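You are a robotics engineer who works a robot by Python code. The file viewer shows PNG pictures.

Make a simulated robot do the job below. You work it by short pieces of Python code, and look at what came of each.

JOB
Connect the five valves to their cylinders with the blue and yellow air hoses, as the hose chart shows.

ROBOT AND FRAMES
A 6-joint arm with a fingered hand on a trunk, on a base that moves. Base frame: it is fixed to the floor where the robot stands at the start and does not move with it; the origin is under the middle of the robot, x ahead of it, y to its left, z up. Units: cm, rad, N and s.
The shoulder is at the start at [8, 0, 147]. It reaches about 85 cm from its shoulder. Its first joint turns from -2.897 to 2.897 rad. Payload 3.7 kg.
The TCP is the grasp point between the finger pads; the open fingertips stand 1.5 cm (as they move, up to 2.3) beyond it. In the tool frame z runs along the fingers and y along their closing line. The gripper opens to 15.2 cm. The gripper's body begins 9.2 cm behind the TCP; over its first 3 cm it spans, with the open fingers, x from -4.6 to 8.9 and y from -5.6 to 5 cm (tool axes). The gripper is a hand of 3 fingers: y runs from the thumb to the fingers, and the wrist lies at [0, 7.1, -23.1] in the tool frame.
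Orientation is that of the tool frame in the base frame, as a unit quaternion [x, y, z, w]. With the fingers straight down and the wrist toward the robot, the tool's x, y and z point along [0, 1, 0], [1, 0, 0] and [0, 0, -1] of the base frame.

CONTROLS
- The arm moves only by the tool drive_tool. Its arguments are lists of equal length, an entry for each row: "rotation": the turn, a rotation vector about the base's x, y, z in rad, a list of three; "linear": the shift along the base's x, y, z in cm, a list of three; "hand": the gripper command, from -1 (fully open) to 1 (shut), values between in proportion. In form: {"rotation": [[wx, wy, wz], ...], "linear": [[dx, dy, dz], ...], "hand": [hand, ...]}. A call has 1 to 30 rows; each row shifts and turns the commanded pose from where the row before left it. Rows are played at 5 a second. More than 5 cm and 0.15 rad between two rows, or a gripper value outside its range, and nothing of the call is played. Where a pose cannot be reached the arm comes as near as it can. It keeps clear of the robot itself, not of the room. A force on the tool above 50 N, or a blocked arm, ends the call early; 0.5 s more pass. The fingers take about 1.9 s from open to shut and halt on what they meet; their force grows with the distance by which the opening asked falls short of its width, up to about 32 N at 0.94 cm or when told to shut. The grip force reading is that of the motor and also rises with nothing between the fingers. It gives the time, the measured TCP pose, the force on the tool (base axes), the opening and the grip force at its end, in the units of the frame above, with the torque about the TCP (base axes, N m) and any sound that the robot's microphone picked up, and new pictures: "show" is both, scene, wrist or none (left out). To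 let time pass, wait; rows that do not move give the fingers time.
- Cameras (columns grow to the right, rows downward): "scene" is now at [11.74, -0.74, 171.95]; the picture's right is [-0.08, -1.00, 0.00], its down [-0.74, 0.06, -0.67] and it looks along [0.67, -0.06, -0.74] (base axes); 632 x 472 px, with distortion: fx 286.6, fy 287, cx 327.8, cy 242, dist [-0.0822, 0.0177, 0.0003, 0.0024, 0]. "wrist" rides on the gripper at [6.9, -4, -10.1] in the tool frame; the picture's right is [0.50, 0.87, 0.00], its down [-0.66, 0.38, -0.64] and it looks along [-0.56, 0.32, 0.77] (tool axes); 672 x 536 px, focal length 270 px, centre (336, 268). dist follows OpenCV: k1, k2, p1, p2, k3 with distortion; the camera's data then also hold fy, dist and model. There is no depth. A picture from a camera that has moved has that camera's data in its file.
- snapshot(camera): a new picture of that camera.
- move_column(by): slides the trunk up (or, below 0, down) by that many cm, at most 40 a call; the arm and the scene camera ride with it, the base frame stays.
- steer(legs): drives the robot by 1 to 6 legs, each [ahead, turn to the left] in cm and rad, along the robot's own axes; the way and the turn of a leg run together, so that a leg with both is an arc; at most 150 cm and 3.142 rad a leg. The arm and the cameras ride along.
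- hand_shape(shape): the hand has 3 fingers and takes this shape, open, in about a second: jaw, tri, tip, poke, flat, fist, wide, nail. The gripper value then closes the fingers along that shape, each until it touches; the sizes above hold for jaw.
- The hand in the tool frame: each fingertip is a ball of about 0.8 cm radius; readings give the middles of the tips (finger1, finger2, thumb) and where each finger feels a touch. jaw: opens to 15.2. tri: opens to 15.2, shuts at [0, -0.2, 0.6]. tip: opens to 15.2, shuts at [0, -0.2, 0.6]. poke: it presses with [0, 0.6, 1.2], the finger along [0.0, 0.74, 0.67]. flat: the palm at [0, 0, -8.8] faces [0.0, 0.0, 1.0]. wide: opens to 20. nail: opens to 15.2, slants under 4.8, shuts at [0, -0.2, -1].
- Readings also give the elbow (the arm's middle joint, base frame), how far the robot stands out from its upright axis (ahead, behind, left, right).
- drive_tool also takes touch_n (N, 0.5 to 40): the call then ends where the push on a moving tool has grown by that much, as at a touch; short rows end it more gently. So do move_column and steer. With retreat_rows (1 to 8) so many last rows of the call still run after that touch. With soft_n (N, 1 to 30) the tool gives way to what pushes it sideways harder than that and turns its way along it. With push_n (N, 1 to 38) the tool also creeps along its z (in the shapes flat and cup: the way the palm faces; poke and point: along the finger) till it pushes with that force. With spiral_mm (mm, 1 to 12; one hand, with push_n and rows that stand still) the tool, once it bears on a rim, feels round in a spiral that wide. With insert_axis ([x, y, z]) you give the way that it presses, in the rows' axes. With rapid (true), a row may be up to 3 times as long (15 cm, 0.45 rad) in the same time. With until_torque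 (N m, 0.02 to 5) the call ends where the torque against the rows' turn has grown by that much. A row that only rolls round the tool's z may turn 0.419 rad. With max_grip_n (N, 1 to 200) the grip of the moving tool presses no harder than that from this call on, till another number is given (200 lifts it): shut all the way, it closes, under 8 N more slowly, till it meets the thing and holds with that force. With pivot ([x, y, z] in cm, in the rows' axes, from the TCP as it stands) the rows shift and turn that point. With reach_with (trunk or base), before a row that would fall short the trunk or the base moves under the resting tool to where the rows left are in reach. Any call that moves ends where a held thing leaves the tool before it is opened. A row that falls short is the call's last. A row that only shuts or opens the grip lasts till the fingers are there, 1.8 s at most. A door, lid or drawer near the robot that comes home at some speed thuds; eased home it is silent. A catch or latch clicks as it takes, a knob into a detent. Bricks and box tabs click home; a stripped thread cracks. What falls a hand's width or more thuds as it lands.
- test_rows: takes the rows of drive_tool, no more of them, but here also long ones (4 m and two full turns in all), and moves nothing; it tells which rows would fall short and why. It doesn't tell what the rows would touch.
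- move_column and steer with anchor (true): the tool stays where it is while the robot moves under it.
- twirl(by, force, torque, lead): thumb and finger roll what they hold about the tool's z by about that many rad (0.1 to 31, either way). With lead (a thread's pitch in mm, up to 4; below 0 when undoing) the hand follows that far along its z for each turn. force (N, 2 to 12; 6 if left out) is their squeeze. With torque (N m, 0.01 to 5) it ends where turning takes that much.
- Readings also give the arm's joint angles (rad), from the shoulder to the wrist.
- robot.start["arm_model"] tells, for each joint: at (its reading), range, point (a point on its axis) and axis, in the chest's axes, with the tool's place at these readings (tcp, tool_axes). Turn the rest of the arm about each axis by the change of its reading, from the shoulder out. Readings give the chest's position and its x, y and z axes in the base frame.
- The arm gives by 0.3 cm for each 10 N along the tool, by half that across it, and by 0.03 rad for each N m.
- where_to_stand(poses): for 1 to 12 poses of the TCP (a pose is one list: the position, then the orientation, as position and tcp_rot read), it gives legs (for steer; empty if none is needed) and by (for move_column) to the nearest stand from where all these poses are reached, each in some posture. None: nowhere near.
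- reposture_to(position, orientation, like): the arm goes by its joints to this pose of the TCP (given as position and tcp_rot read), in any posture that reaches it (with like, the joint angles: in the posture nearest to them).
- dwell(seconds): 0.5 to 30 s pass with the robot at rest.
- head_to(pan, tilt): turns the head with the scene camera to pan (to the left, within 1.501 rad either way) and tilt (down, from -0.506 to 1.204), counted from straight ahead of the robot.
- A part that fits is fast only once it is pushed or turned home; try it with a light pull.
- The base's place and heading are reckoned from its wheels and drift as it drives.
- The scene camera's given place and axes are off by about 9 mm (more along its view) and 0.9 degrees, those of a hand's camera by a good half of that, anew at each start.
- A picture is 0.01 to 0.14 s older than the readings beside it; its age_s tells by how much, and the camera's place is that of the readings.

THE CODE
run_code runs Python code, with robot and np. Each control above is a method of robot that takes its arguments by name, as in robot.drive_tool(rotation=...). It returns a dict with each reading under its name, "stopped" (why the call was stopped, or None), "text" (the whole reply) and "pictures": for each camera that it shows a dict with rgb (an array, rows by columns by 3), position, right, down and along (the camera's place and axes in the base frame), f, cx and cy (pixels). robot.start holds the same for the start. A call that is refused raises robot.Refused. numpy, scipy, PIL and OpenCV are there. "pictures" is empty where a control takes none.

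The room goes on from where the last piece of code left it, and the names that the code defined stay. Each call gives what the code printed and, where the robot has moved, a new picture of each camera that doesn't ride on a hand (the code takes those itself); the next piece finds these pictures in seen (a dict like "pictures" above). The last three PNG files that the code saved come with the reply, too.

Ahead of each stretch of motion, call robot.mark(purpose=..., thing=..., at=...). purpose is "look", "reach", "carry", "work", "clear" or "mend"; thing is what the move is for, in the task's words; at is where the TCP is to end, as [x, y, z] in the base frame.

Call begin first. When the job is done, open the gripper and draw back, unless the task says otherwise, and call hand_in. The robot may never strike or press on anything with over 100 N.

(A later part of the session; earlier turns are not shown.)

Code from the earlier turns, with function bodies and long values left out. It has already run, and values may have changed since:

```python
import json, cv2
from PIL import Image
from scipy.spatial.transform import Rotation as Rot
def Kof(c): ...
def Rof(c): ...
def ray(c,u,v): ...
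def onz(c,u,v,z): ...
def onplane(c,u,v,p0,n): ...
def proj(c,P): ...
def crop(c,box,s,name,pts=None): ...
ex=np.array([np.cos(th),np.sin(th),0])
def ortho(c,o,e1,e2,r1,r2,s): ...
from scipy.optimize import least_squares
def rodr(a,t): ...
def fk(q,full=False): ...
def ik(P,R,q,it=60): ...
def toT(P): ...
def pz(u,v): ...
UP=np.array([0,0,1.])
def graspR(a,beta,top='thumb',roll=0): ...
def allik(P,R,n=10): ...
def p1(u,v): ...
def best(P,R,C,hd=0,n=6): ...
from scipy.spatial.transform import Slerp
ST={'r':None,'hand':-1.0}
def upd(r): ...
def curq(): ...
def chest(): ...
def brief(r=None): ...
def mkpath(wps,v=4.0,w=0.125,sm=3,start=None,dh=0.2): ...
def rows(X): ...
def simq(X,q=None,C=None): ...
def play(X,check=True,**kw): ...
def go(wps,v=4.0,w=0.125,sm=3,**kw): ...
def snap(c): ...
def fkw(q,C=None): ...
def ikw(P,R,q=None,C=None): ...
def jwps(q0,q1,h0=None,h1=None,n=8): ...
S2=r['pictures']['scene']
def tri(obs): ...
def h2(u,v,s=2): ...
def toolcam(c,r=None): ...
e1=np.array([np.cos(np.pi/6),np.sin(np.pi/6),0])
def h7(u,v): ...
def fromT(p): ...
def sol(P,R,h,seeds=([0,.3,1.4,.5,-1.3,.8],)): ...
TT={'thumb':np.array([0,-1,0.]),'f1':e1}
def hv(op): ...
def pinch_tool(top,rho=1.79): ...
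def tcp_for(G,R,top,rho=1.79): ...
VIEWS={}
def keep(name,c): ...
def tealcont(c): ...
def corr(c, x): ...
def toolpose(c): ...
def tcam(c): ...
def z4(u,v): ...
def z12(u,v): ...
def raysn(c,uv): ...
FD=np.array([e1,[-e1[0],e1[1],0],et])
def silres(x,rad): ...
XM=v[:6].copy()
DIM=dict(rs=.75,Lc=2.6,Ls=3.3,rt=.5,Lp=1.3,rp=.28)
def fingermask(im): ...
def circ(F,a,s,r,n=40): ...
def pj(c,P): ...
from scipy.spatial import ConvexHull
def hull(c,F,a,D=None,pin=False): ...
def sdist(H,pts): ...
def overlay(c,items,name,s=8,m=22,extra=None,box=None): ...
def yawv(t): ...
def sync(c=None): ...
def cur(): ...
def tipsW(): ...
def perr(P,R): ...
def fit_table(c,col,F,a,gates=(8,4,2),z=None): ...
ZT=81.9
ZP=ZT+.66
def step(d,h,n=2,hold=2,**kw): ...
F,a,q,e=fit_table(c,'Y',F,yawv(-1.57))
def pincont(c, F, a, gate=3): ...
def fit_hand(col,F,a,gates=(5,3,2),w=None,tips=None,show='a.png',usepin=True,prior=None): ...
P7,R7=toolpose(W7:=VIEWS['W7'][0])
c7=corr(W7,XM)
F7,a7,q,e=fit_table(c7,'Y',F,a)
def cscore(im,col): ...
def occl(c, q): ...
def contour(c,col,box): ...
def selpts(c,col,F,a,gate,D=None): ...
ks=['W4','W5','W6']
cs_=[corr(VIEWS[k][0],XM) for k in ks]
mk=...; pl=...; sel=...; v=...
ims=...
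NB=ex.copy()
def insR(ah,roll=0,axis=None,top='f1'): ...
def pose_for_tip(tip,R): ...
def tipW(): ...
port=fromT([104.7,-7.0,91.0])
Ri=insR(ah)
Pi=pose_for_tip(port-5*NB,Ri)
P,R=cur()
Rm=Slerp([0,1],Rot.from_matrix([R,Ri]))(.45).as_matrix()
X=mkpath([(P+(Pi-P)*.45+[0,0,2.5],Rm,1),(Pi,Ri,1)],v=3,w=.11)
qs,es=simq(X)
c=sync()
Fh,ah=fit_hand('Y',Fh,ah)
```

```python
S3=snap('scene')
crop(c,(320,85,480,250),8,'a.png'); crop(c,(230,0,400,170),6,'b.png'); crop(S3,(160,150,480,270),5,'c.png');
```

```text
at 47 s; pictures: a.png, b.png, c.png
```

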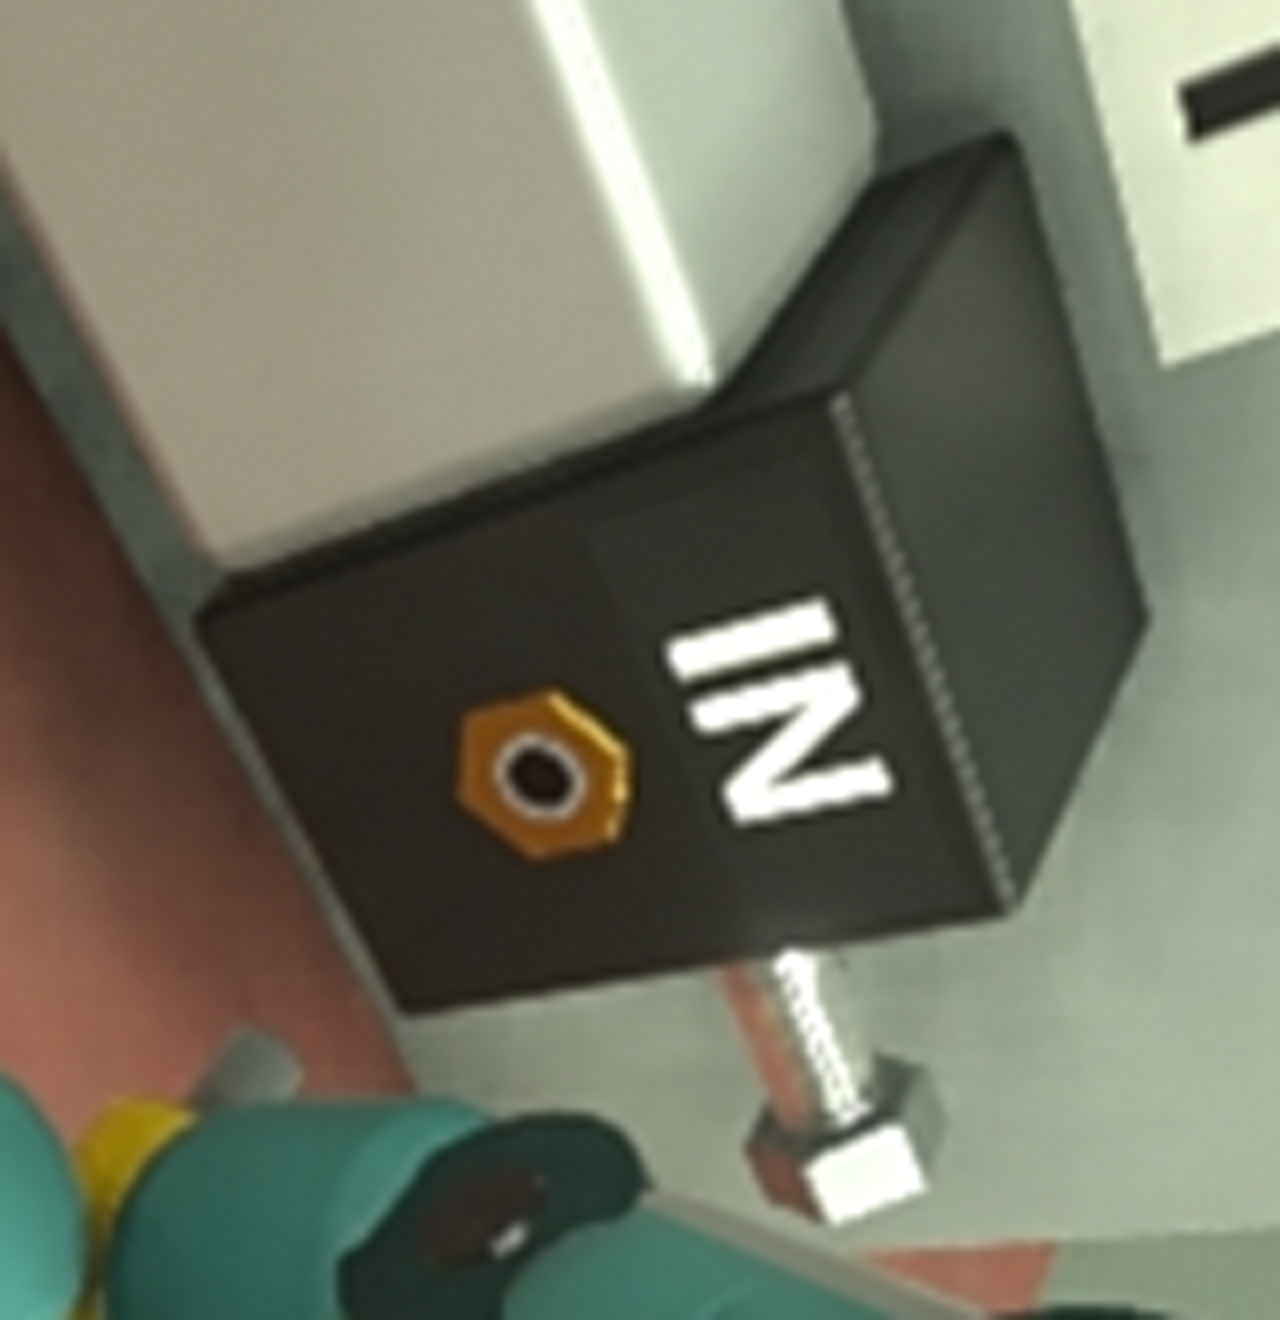

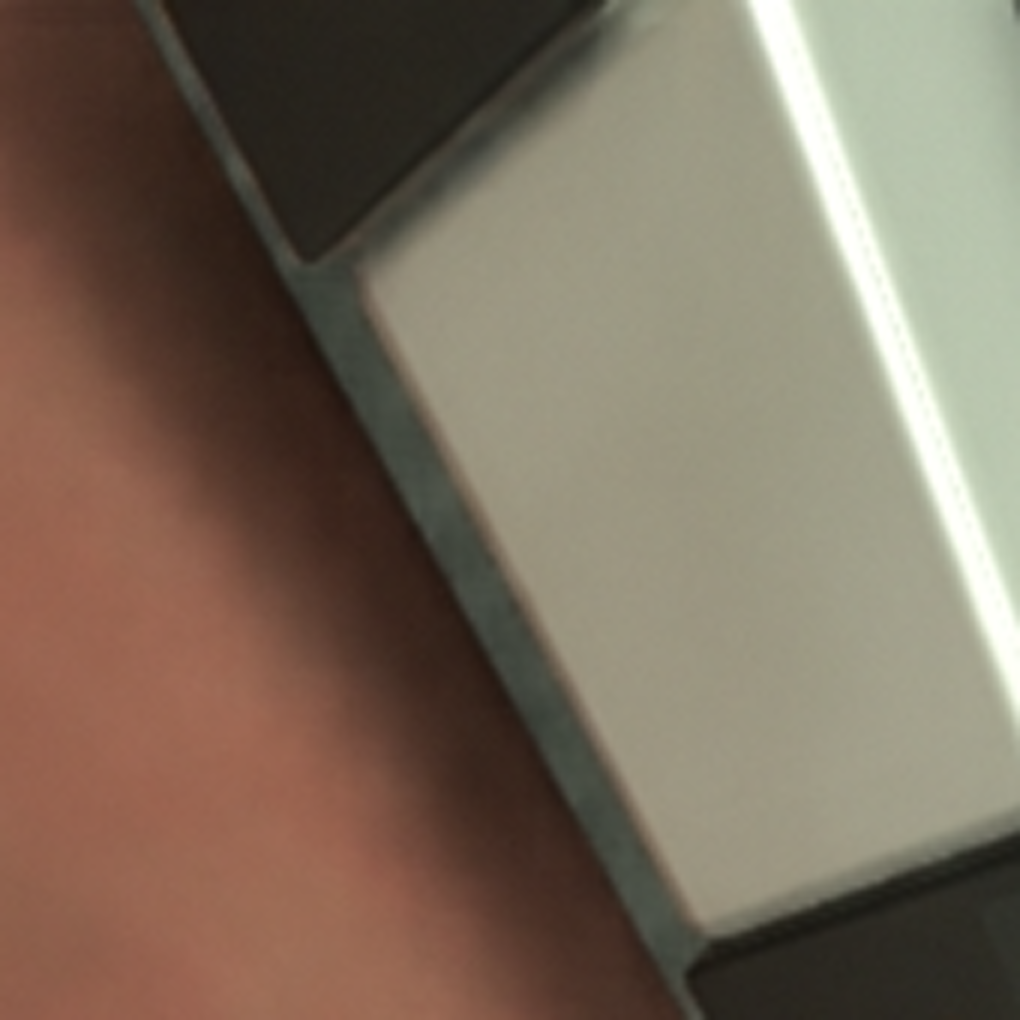

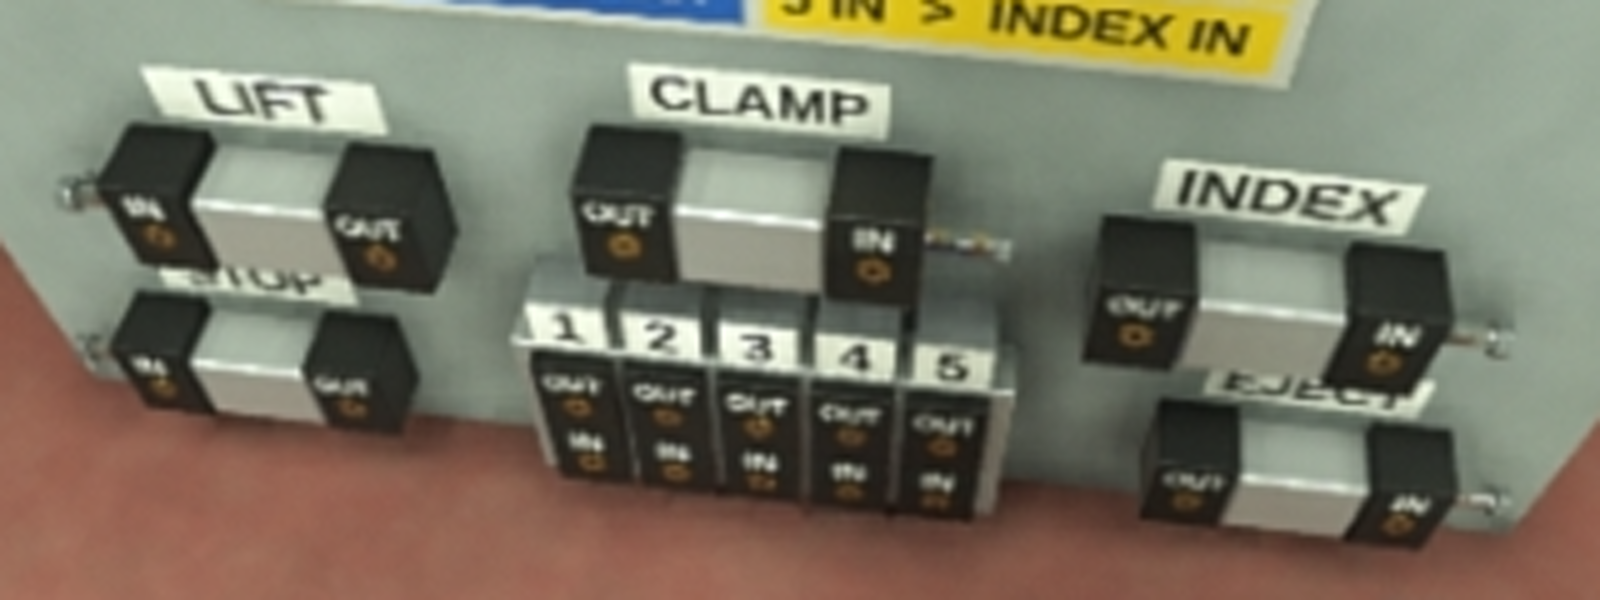

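```python
def zz(box,s): return lambda u,v:(box[0]+(u+.5)/s-.5,box[1]+(v+.5)/s-.5)
za=zz((320,85),8); zb=zz((230,0),6); zc=zz((160,150),5)
bl=np.array([onz(c,*q,ZT) for q in [zb(135,5),zb(400,492),zb(680,1010),za(415,1085)]]); print(toT(bl))
xb=toT(bl)[:,0].mean()
for fr,bk in [((838,392),(1010,128)),((1015,912),(1150,612))]:
    B=onplane(c,*za(*bk),ex*xb,ex); d=ray(c,*za(*fr)); o=c['position']
    t=np.linalg.lstsq(np.c_[d,-ex],B-o,rcond=None)[0]; print(toT(B),toT(o+d*t[0]))
for x in (104.5,105,105.5):
    print(x,toT(np.array([onplane(c,*za(*q),ex*x,ex) for q in [(539,775),(838,392),(1015,912),(195,620),(408,1018)]])).tolist())
print(toT(tri([(c,*za(539,775)),(S3,*zc(1399,524))])[0]))
# head camera mount from points known through the hand camera
known=[(S2,h2(1086,768,2.4),[90.3,-15.5,ZP]),(S2,h2(1184,820,2.4),[85.05,-27.3,ZP]),(S2,h2(1072,847,2.4),[80.1,-12.6,ZP]),(S2,h2(1118,880,2.4),[76.7,-18.2,ZP]),(S2,h2(1134,957,2.4),[68.5,-18.8,ZP])]
for s_,uv,P_ in known: print(toT(onz(s_,*uv,ZP))-P_)
```

```text
[[111.28   5.43  81.9 ]
 [111.26  -0.27  81.9 ]
 [111.18  -8.53  81.9 ]
 [111.16 -15.27  81.9 ]]
[111.22  -6.43  92.84] [106.47  -6.44  92.86]
[111.22 -11.09  92.88] [106.34 -11.1   92.91]
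104.5 [[104.5, -7.889831603738191, 90.42908226265327], [104.5, -5.770997594603247, 93.74436874315629], [104.50000000000001, -9.95046364331945, 93.73411716959029], [104.50000000000001, -5.74998766049611, 88.0195047621702], [104.50000000000001, -9.962440141172653, 88.00170667574329]]
105 [[105.00000000000001, -8.133067465696046, 90.08974559383559], [105.00000000000001, -5.941197540689747, 93.51930954177378], [105.00000000000001, -10.264729207290689, 93.5087045978818], [105.00000000000001, -5.919463397053554, 87.59711028946036], [105.00000000000001, -10.277118533371995, 87.57869870545066]]
105.5 [[105.5, -8.376303327653899, 89.75040892501791], [105.50000000000003, -6.111397486776251, 93.29425034039127], [105.50000000000001, -10.57899477126192, 93.28329202617331], [105.50000000000001, -6.088939133610998, 87.17471581675052], [105.50000000000003, -10.591796925571334, 87.15569073515803]]
[104.97  -7.62  90.17]
[-0.43  1.02  0.  ]
[-0.78  0.72  0.  ]
[-0.65  0.84  0.  ]
[-0.65  1.07 -0.  ]
[-0.94  0.72  0.  ]
at 47 s; pictures: none, as the robot has not moved
```

```python
NB=yawv(-0.006)
port=fromT([106.2,-8.72,89.28]); obs9=(c,*za(539,775))
Ri=insR(ah); Pi=pose_for_tip(port-1.0*NB,Ri)
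robot.mark(purpose="carry",thing="yellow air hose to EJECT IN",at=pose_for_tip(port+1.3*NB,Ri).tolist())
r=go([(Pi,Ri,1)],v=1.8); brief(); c=sync(); keep('W10',ST['w']); print(perr(Pi,Ri))
Fh,ah=fit_hand('Y',Fh,ah,show=None)
P,R=cur()
overlay(c,[(P+R@Fh,R@ah)],'a.png',12,box=(300,180,400,285),extra=[[port],circ(port,NB,0,.28)]);
```

```text
t 49.2 stop None P [97.11, -31.66, 90.49] F [1.6, -0.3, -0.5] w 1.13 ff 3.8 q [0.883, 0.553, 0.0, 0.841, 0.81, -1.609, -0.216] chest z 141.1
   fingertips [[0.52, 0.37, 0.44], [-1.26, 0.8, 0.64], [0.02, -1.37, 0.47]]
   touch [[-0.12, 0.1, 0.85], [-1.12, 0.21, 0.57], [-0.38, -1.03, 0.46]]
   joints allow a turn about the tool's z of [2.967, -2.793]
(array([-0.28,  0.19,  0.16]), array([-0.06, -0.11, -0.53]))
inhand F [0.13 0.15 2.34] a [0.5  0.3  0.81] tilt 35.7 beta 54.3 d [1.47 1.3  1.31] back [1.28 1.88 2.02] n 46 20 rms 0.53
at 49 s; pictures: scene, a.png
```

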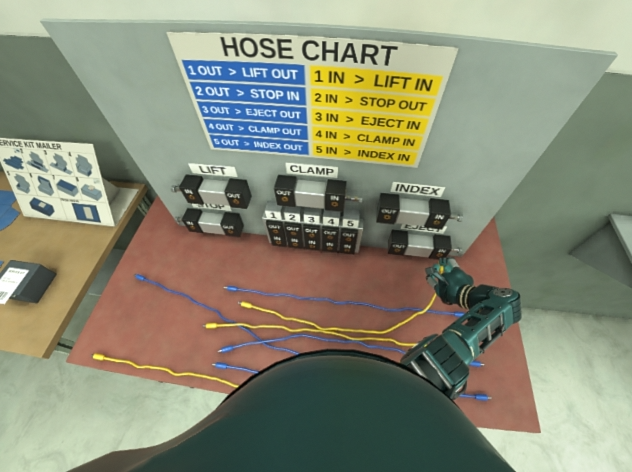

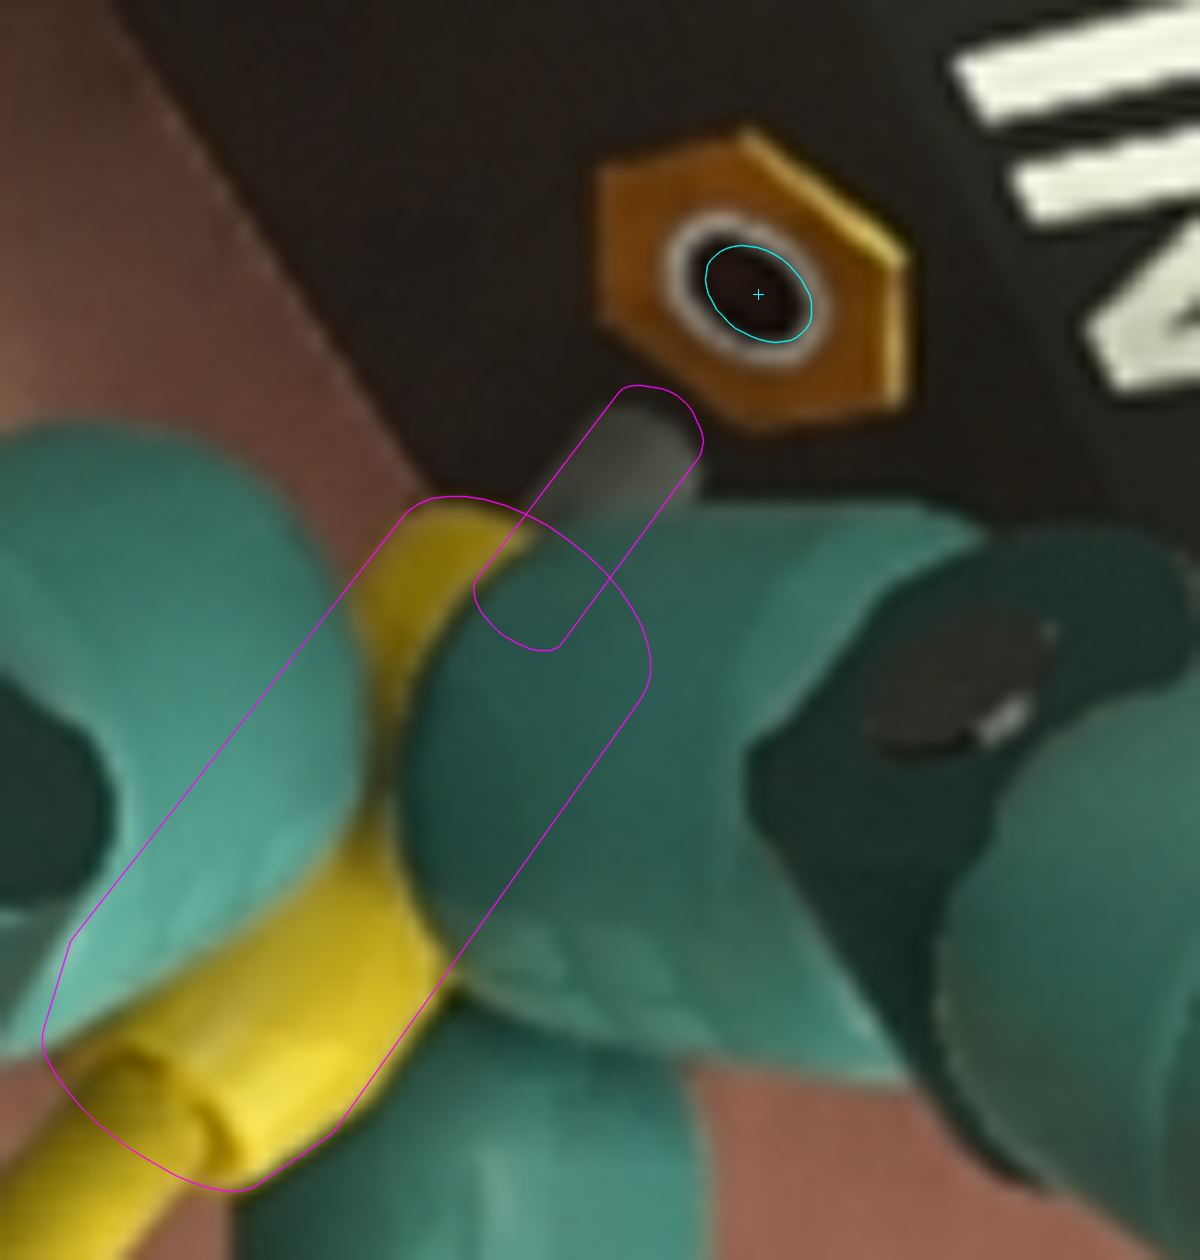

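```python
def pincont(c,F,a,gate=3):
    uv,H=hull(c,F,a,pin=True); V=uv[H.vertices]; im=cv2.GaussianBlur(np.minimum(c['rgb'],200).astype(np.float32),(0,0),.5)
    _,Hs=hull(c,F,a); fm=cv2.dilate(cv2.morphologyEx((fingermask(c['rgb'])&(c['rgb'][...,1].astype(int)-c['rgb'][...,0]>20)).astype(np.uint8),cv2.MORPH_OPEN,np.ones((5,5),np.uint8)),np.ones((5,5),np.uint8))
    V2=np.r_[V,V[:1]]; s=np.r_[0,np.cumsum(np.linalg.norm(np.diff(V2,axis=0),axis=1))]; out=[]
    for t in np.arange(0,s[-1],1.0):
        p_=np.array([np.interp(t,s,V2[:,i]) for i in (0,1)])
        if not(2<p_[0]<668 and 2<p_[1]<532) or sdist(Hs,p_[None])[0]<2 or fm[int(p_[1]),int(p_[0])]: continue
        n=H.equations[np.argmax(H.equations[:,:2]@p_+H.equations[:,2]),:2]
        ts=np.arange(-gate,gate+.01,.25); Pp=(p_+ts[:,None]*n).astype(np.float32)
        v=cv2.remap(im,Pp[:,0][None],Pp[:,1][None],cv2.INTER_LINEAR)[0]
        ch=np.c_[(v[:,0]-v[:,1])*2,v.mean(1)]
        g=np.linalg.norm(ch[2:]-ch[:-2],axis=1); k=np.argmax(g)
        if g[k]>3 and 0<k<len(g)-1: out.append(Pp[k+1])
    return np.array(out).reshape(-1,2)
DIM.update(rs=.65,rp=.25,Lp=1.3)
Fh,ah=fit_hand('Y',np.array([.03,.15,2.37]),np.array([.45,.3,.84])/np.linalg.norm([.45,.3,.84]),show='b.png')
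def findhole(c,guess,rad=14):
    # centre of the light ring round the hole, by matching the nut's colours in the port's plane
    best=None; im=cv2.GaussianBlur(c['rgb'].astype(np.float32),(0,0),.5); u=np.cross(UP,NB)
    t=np.linspace(0,2*np.pi,32,endpoint=False); ring=np.outer(np.cos(t),u)+np.outer(np.sin(t),UP)
    def score(P):
        uv=pj(c,np.vstack([P+ring*r_ for r_ in (.17,.38,.6)])).astype(np.float32)
        v=cv2.remap(im,uv[:,0][None],uv[:,1][None],cv2.INTER_LINEAR)[0].reshape(3,32,3)
        return np.minimum(v[1,:,2],130).mean()*2-v[0].mean()*1.5-v[2,:,2].mean()+.3*(v[2,:,0]-v[2,:,2]).mean()
    P=np.array(guess,float)
    for R_,st in ((rad/10,.1),(.12,.02)):
        g=np.arange(-R_,R_+1e-6,st); P=max((P+u*i+UP*j for i in g for j in g),key=score)
    return P
hole=findhole(c,port,8); print(toT(hole),toT(tipW()),toT(cur()[1]@ah))
overlay(c,[(cur()[0]+cur()[1]@Fh,cur()[1]@ah)],'c.png',10,box=(300,180,400,285),extra=[[hole],circ(hole,NB,0,.31),circ(hole,NB,0,.45)]);
Ri=insR(ah); 
robot.mark(purpose="work",thing="push the yellow plug into EJECT IN",at=pose_for_tip(hole+1.3*NB,Ri).tolist())
r=go([(pose_for_tip(hole-.4*NB,Ri),Ri,1,.5),(pose_for_tip(hole+1.0*NB,Ri),Ri,1,.3)],sm=1,touch_n=3); brief(); c=sync(); keep('W11',ST['w'])
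print(toT(tipW()-hole))
overlay(c,[(cur()[0]+cur()[1]@Fh,cur()[1]@ah)],'a.png',10,box=(300,180,400,285),extra=[[hole],circ(hole,NB,0,.31)]);
```

```text
inhand F [0.02 0.18 2.4 ] a [0.44 0.31 0.84] tilt 32.8 beta 57.3 d [1.5 1.3 1.3] back [1.37 1.85 2.11] n 46 21 rms 0.3
[106.2   -8.68  89.22] [104.94  -8.6   89.43] [ 1.   -0.03 -0.  ]
STOPPED stopped in row 5: the force on the tool changed by as much as was asked; the commanded pose now lies on the row's line, as far along as the tool got
t 50.6 stop stopped in row 5: the force on the tool changed by as much as was asked; the commanded pose now lies on the row's line, as far along as the tool got P [98.21, -31.98, 90.5] F [-1.0, 0.1, 0.1] w 1.25 ff 4.9 q [0.873, 0.63, 0.0, 0.688, 0.812, -1.567, -0.278] chest z 141.1
   fingertips [[0.52, 0.37, 0.44], [-1.31, 0.82, 0.52], [0.02, -1.37, 0.47]]
   touch [[-0.06, 0.13, 0.84], [-1.16, 0.22, 0.58], [-0.42, -0.92, 0.63]]
   joints allow a turn about the tool's z of [0.524, -2.793]
   stopped in row 5 the force on the tool changed by as much as was asked; the commanded pose now lies on the row's line, as far along as the tool got
[ 0.01 -0.04 -0.07]
at 51 s; pictures: scene, b.png, c.png, a.png
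```

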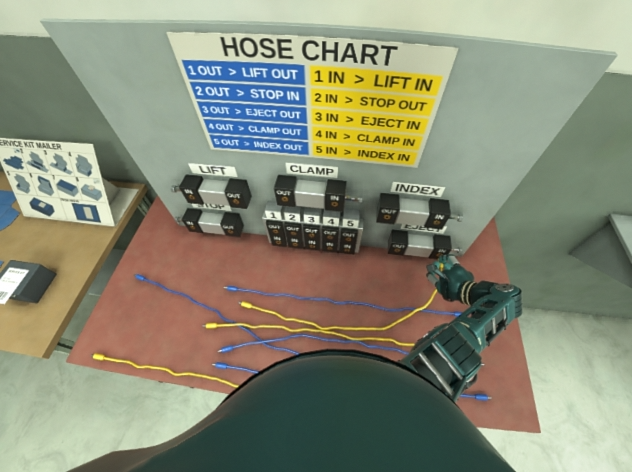

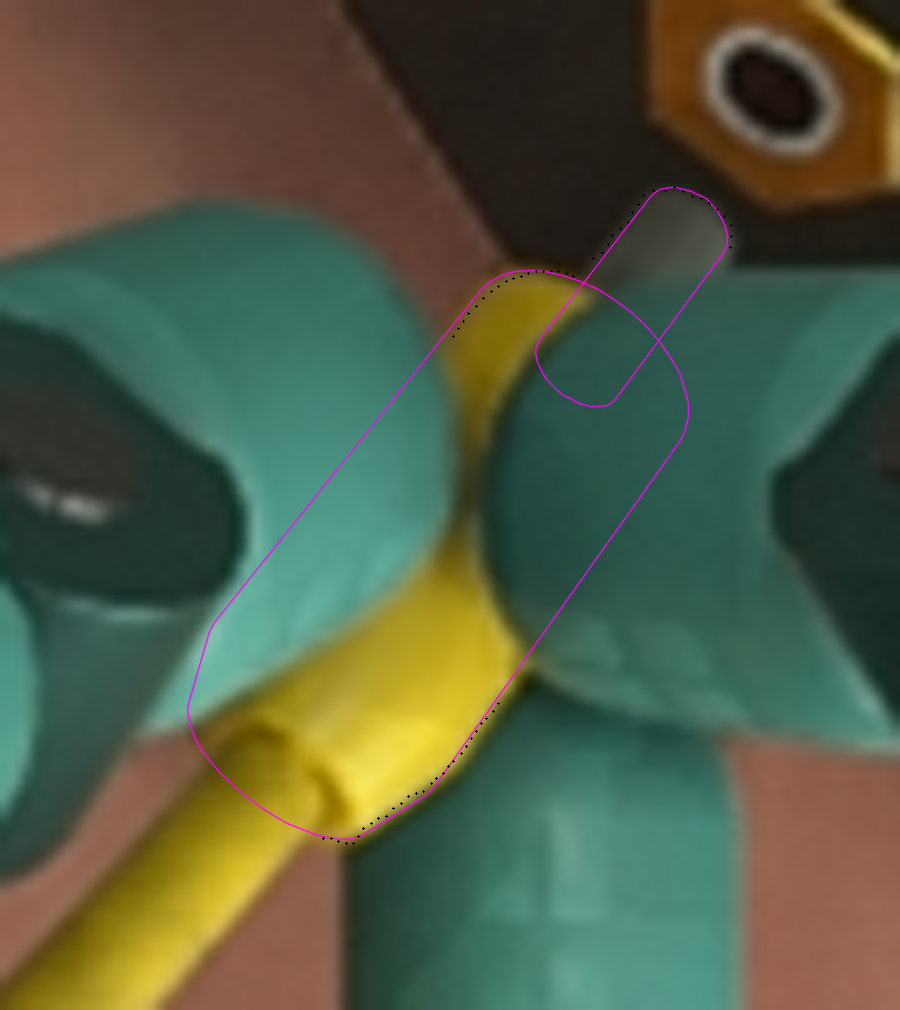

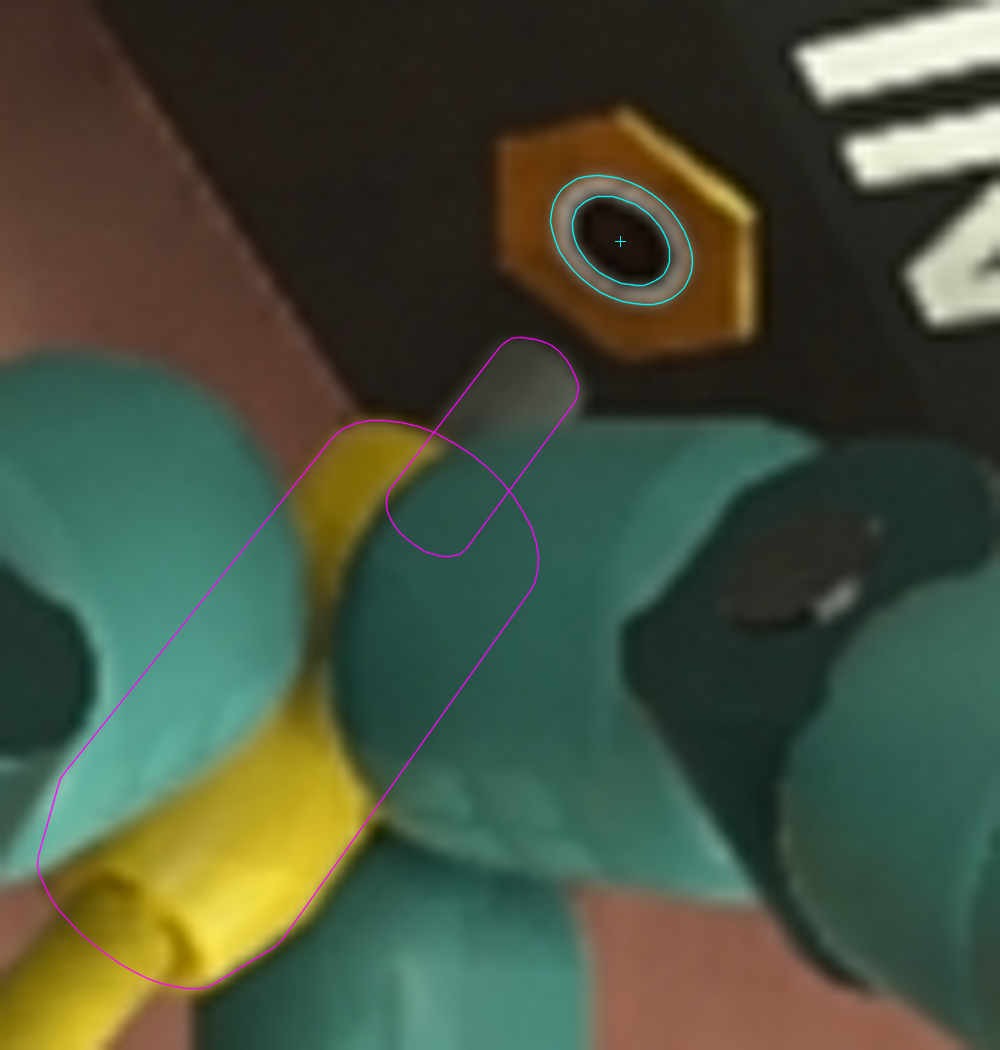

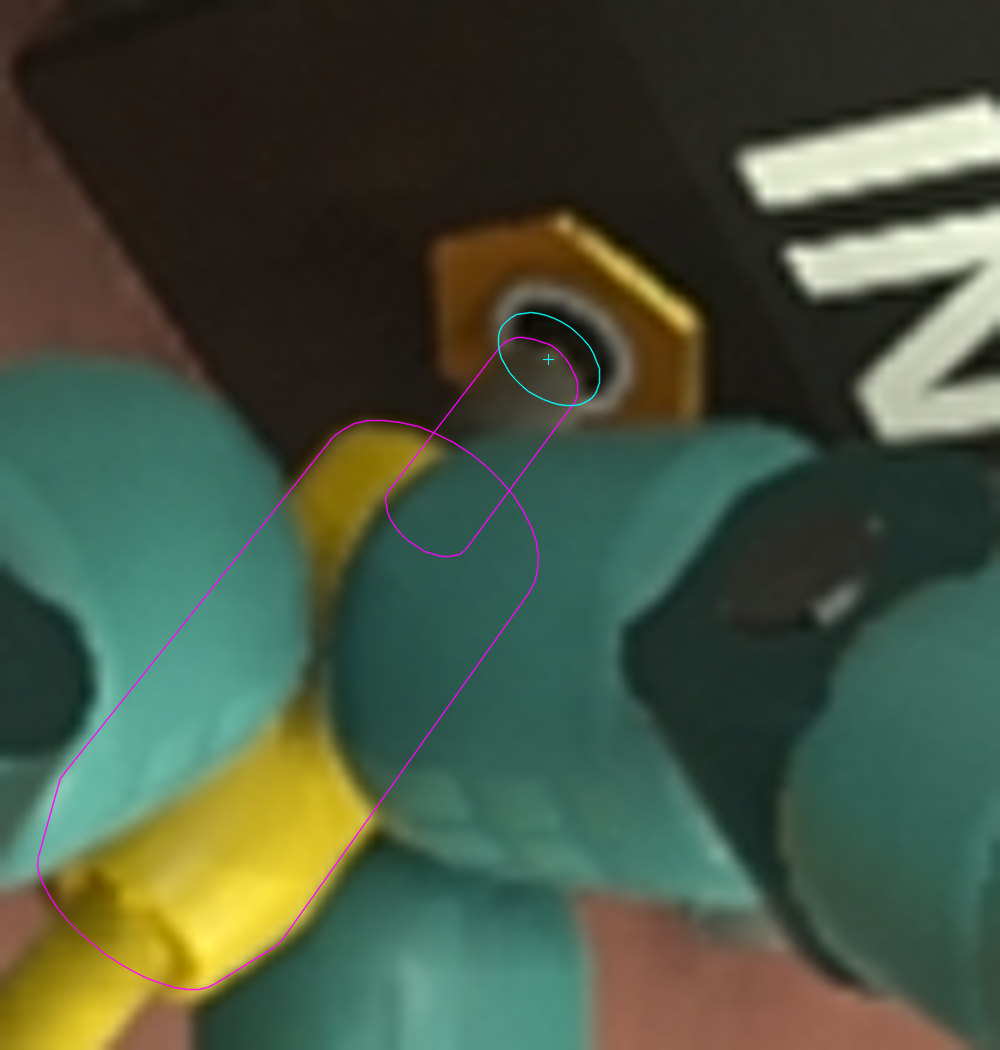

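```python
Fh,ah=fit_hand('Y',Fh,ah,show=None)
hole2=onplane(c,*zz((300,180),10)(562,349),hole,NB)
tp_=onplane(c,*pj(c,tipW())[0],hole,NB); off=hole2-tp_; print(toT(hole2),toT(tipW()),toT(off))
P,R=cur()
r=go([(P+off*.85-.05*NB,R,1,.3),(P+off*.85+1.0*NB,R,1,.25)],sm=1,touch_n=4); brief(); c=sync(); keep('W12',ST['w'])
print(toT(tipW()-hole2))
overlay(c,[(cur()[0]+cur()[1]@Fh,cur()[1]@ah)],'a.png',10,box=(300,180,400,285),extra=[[hole2],circ(hole2,NB,0,.31)]);
```

```text
inhand F [0.03 0.19 2.37] a [0.46 0.31 0.83] tilt 33.8 beta 56.3 d [1.51 1.34 1.32] back [1.32 1.96 2.07] n 48 23 rms 0.35
[106.2   -8.63  89.35] [106.2   -8.72  89.19] [0.   0.09 0.16]
STOPPED stopped in row 4: the force on the tool changed by as much as was asked; the commanded pose now lies on the row's line, as far along as the tool got
t 51.8 stop stopped in row 4: the force on the tool changed by as much as was asked; the commanded pose now lies on the row's line, as far along as the tool got P [98.23, -31.99, 90.48] F [-0.1, 1.0, -0.6] w 1.25 ff 5.6 q [0.871, 0.628, 0.0, 0.695, 0.812, -1.571, -0.272] chest z 141.1
   fingertips [[0.52, 0.37, 0.44], [-1.29, 0.75, 0.55], [0.02, -1.37, 0.47]]
   touch [[0.05, 0.03, 0.87], [-0.92, 0.2, 0.59], [-0.4, -0.97, 0.56]]
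   joints allow a turn about the tool's z of [0.524, -2.793]
   stopped in row 4 the force on the tool changed by as much as was asked; the commanded pose now lies on the row's line, as far along as the tool got
[ 0.03 -0.19 -0.07]
at 52 s; pictures: scene, a.png
```

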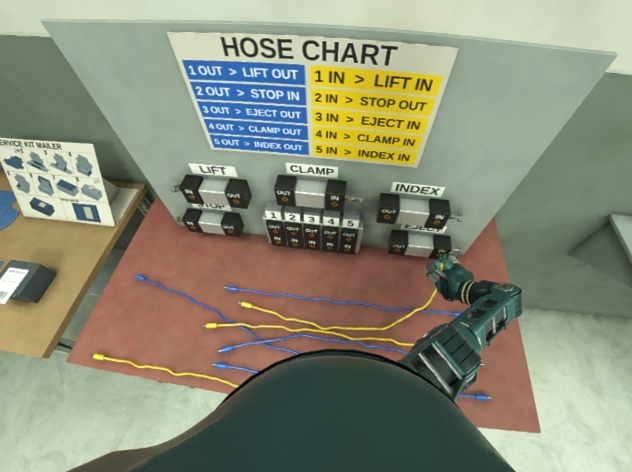

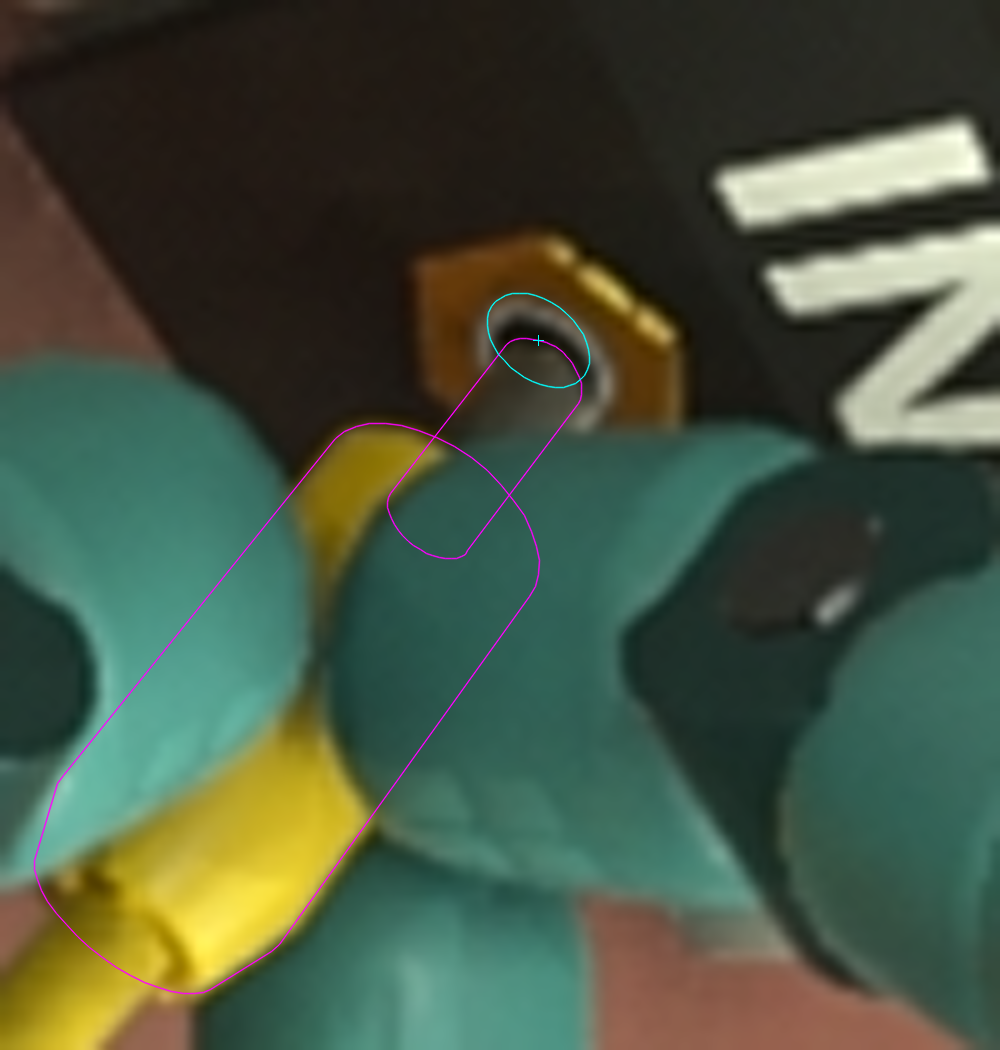

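```python
def look_ins(name='a.png',fit=False):
    global Fh,ah,c
    c=sync()
    if fit: Fh,ah=fit_hand(COL,Fh,ah,show=None,usepin=False,prior=.3)
    P,R=cur(); print('tip-hole',toT(tipW()-hole),'F',toT(np.array(ST['r'].get('mean force',ST['r']['force']))))
    return overlay(c,[(P+R@Fh,R@ah)],name,10,box=(300,180,400,290))
COL='Y'
step(.4*NB,1,n=2,hold=3,max_grip_n=10); look_ins();
```

```text
t 53.4 stop None P [98.39, -32.08, 90.62] F [-0.8, -0.2, 0.1] w 1.19 ff 7.6 q [0.866, 0.644, 0.0, 0.667, 0.813, -1.559, -0.279] chest z 141.1
   mean force [-1.59, 1.14, 0.35]
   fingertips [[0.34, 0.14, 0.44], [-1.23, 0.73, 0.4], [0.06, -1.36, 0.46]]
   touch [[-0.01, 0.14, 1.13], [-1.02, 0.1, 0.62], [-0.36, -0.94, 0.61]]
   joints allow a turn about the tool's z of [0.349, -2.793]
tip-hole [ 0.25 -0.04  0.1 ] F [-1.81  0.75  0.35]
at 53 s; pictures: scene, a.png
```

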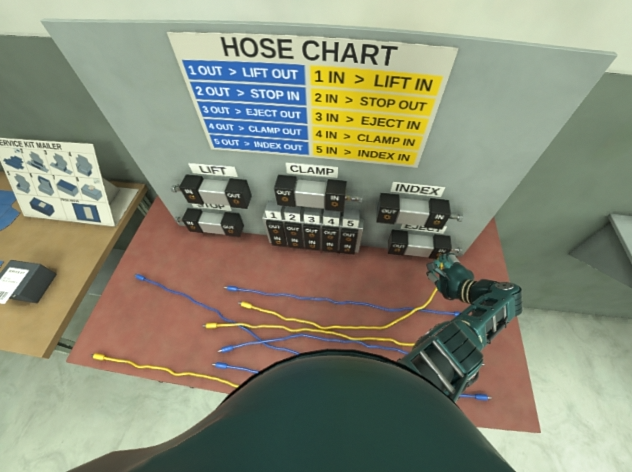

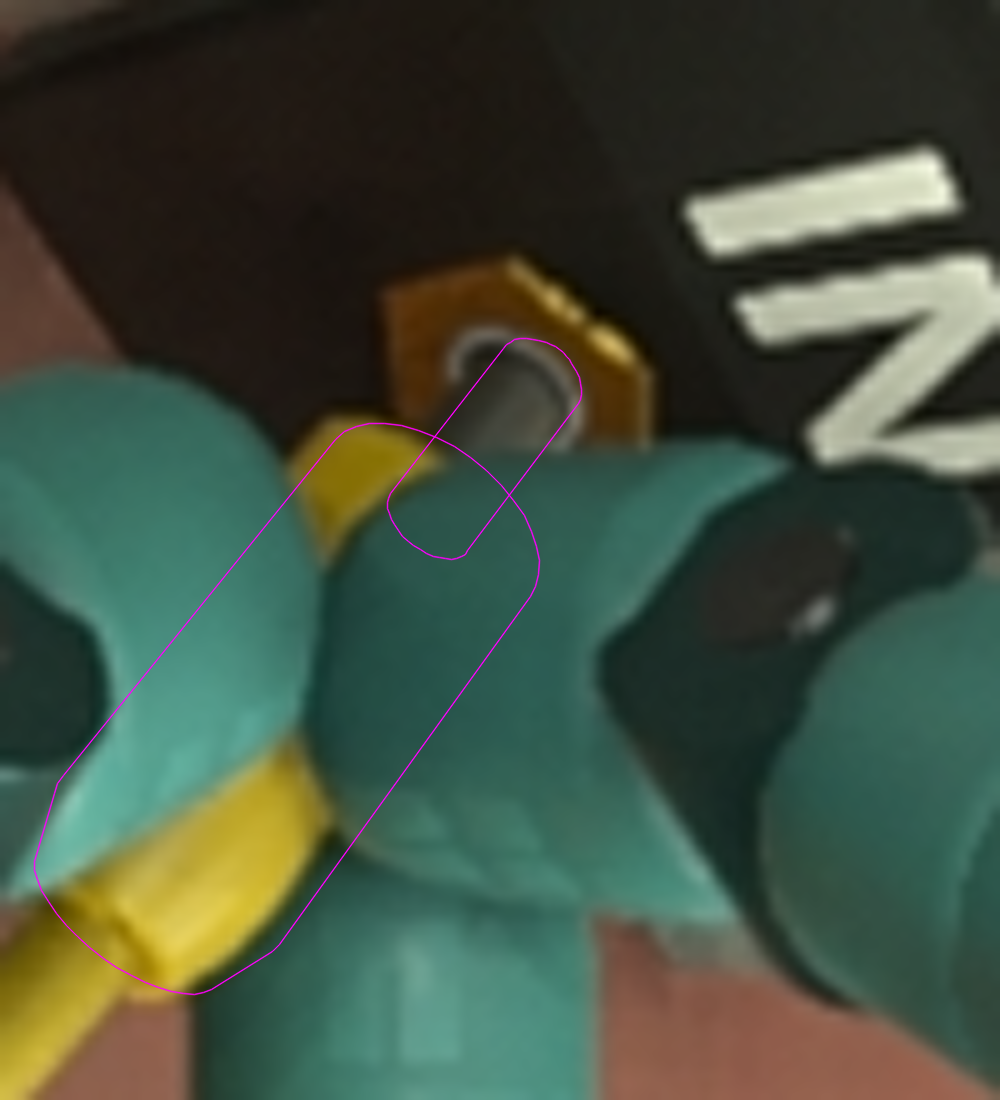

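```python
step(.6*NB,1,n=2,hold=2); look_ins();
```

```text
t 54.4 stop None P [98.81, -32.23, 90.41] F [-4.1, 1.1, 1.8] w 1.03 ff 10.2 q [0.859, 0.668, 0.0, 0.616, 0.813, -1.538, -0.291] chest z 141.07
   mean force [-5.04, 1.15, 1.55]
   fingertips [[0.18, 0.07, 0.31], [-0.97, 0.6, 0.38], [0.01, -1.1, 0.41]]
   touch [None, [-0.87, 0.15, 1.01], [-0.22, -0.66, 0.59]]
   joints allow a turn about the tool's z of [0.349, -2.793]
tip-hole [ 0.7  -0.29  0.18] F [-5.17 -0.03  1.55]
at 54 s; pictures: scene, a.png
```

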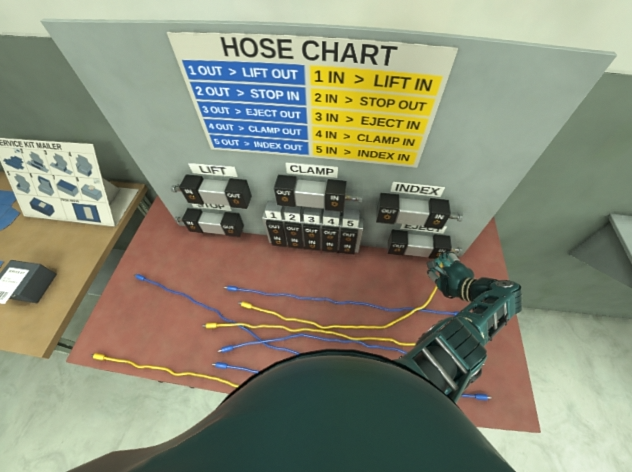

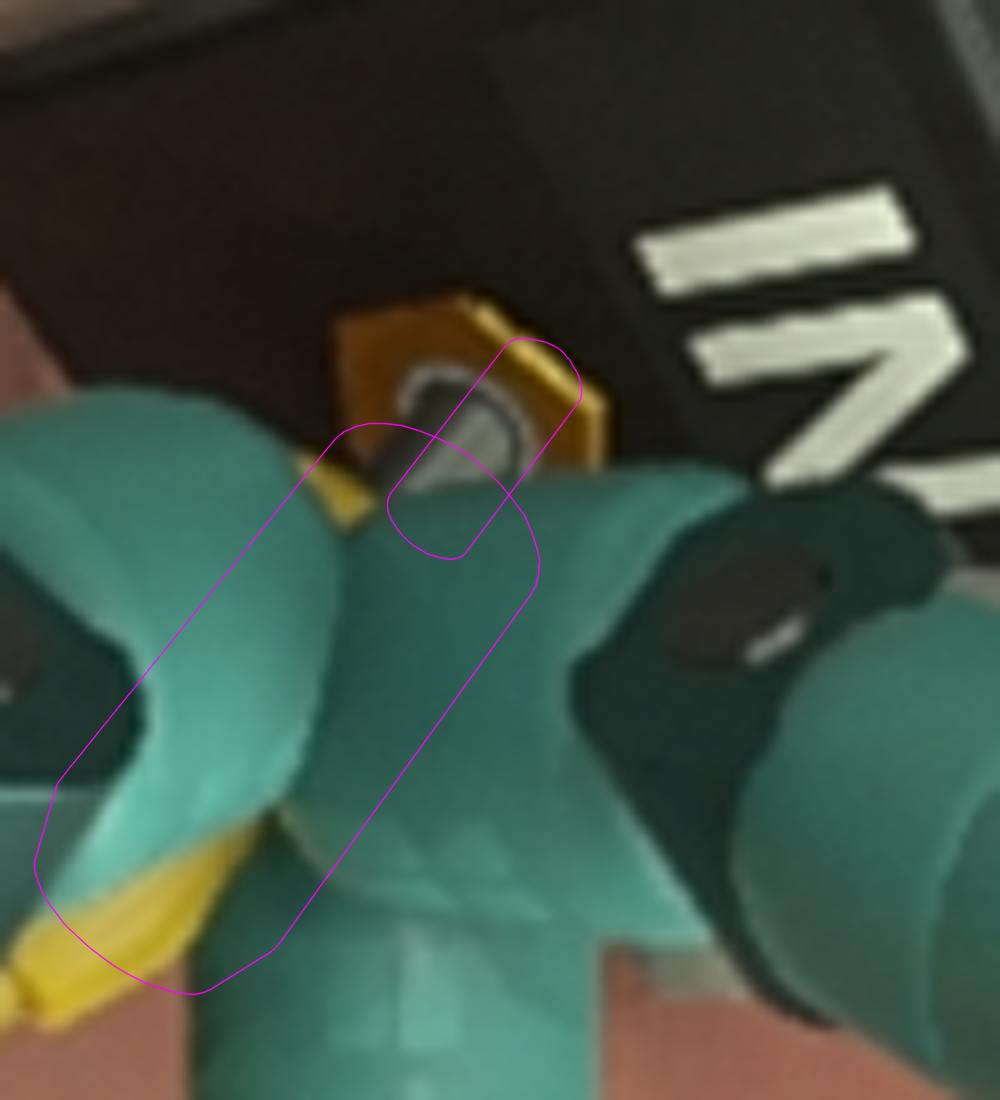

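```python
keep('W13',ST['w'])
crop(c,(240,180,400,340),8,'a.png',proj(c,tipsW()))
s_=snap('scene'); crop(s_,(400,220,490,320),10,'b.png')
h3=onplane(c,*zz((300,180),10)(468,425),hole,NB); print(toT(h3)); print(toT(tipsW()-h3))
d=ray(c,*zz((300,180),10)(35,985)); o=c['position']
for Lr in (3.6,3.8,4.0):
    b=d@(o-h3); t=-b+np.array([-1,1])*np.sqrt(b*b-((o-h3)@(o-h3)-Lr**2)); print(Lr,toT(o+t[0]*d-h3))
print(ST['r']['torque'])
```

```text
[106.2   -8.81  89.38]
[[-2.3  -0.09  1.19]
 [-2.59 -1.11  0.51]
 [-2.65  0.85  0.55]]
code44:8: RuntimeWarning: invalid value encountered in sqrt
  b=d@(o-h3); t=-b+np.array([-1,1])*np.sqrt(b*b-((o-h3)@(o-h3)-Lr**2)); print(Lr,toT(o+t[0]*d-h3))
3.6 [nan nan nan]
3.8 [-3.72 -0.36 -0.67]
4.0 [-4.   -0.03 -0.13]
[-0.01, 0.04, -0.01]
at 54 s; pictures: a.png, b.png
```

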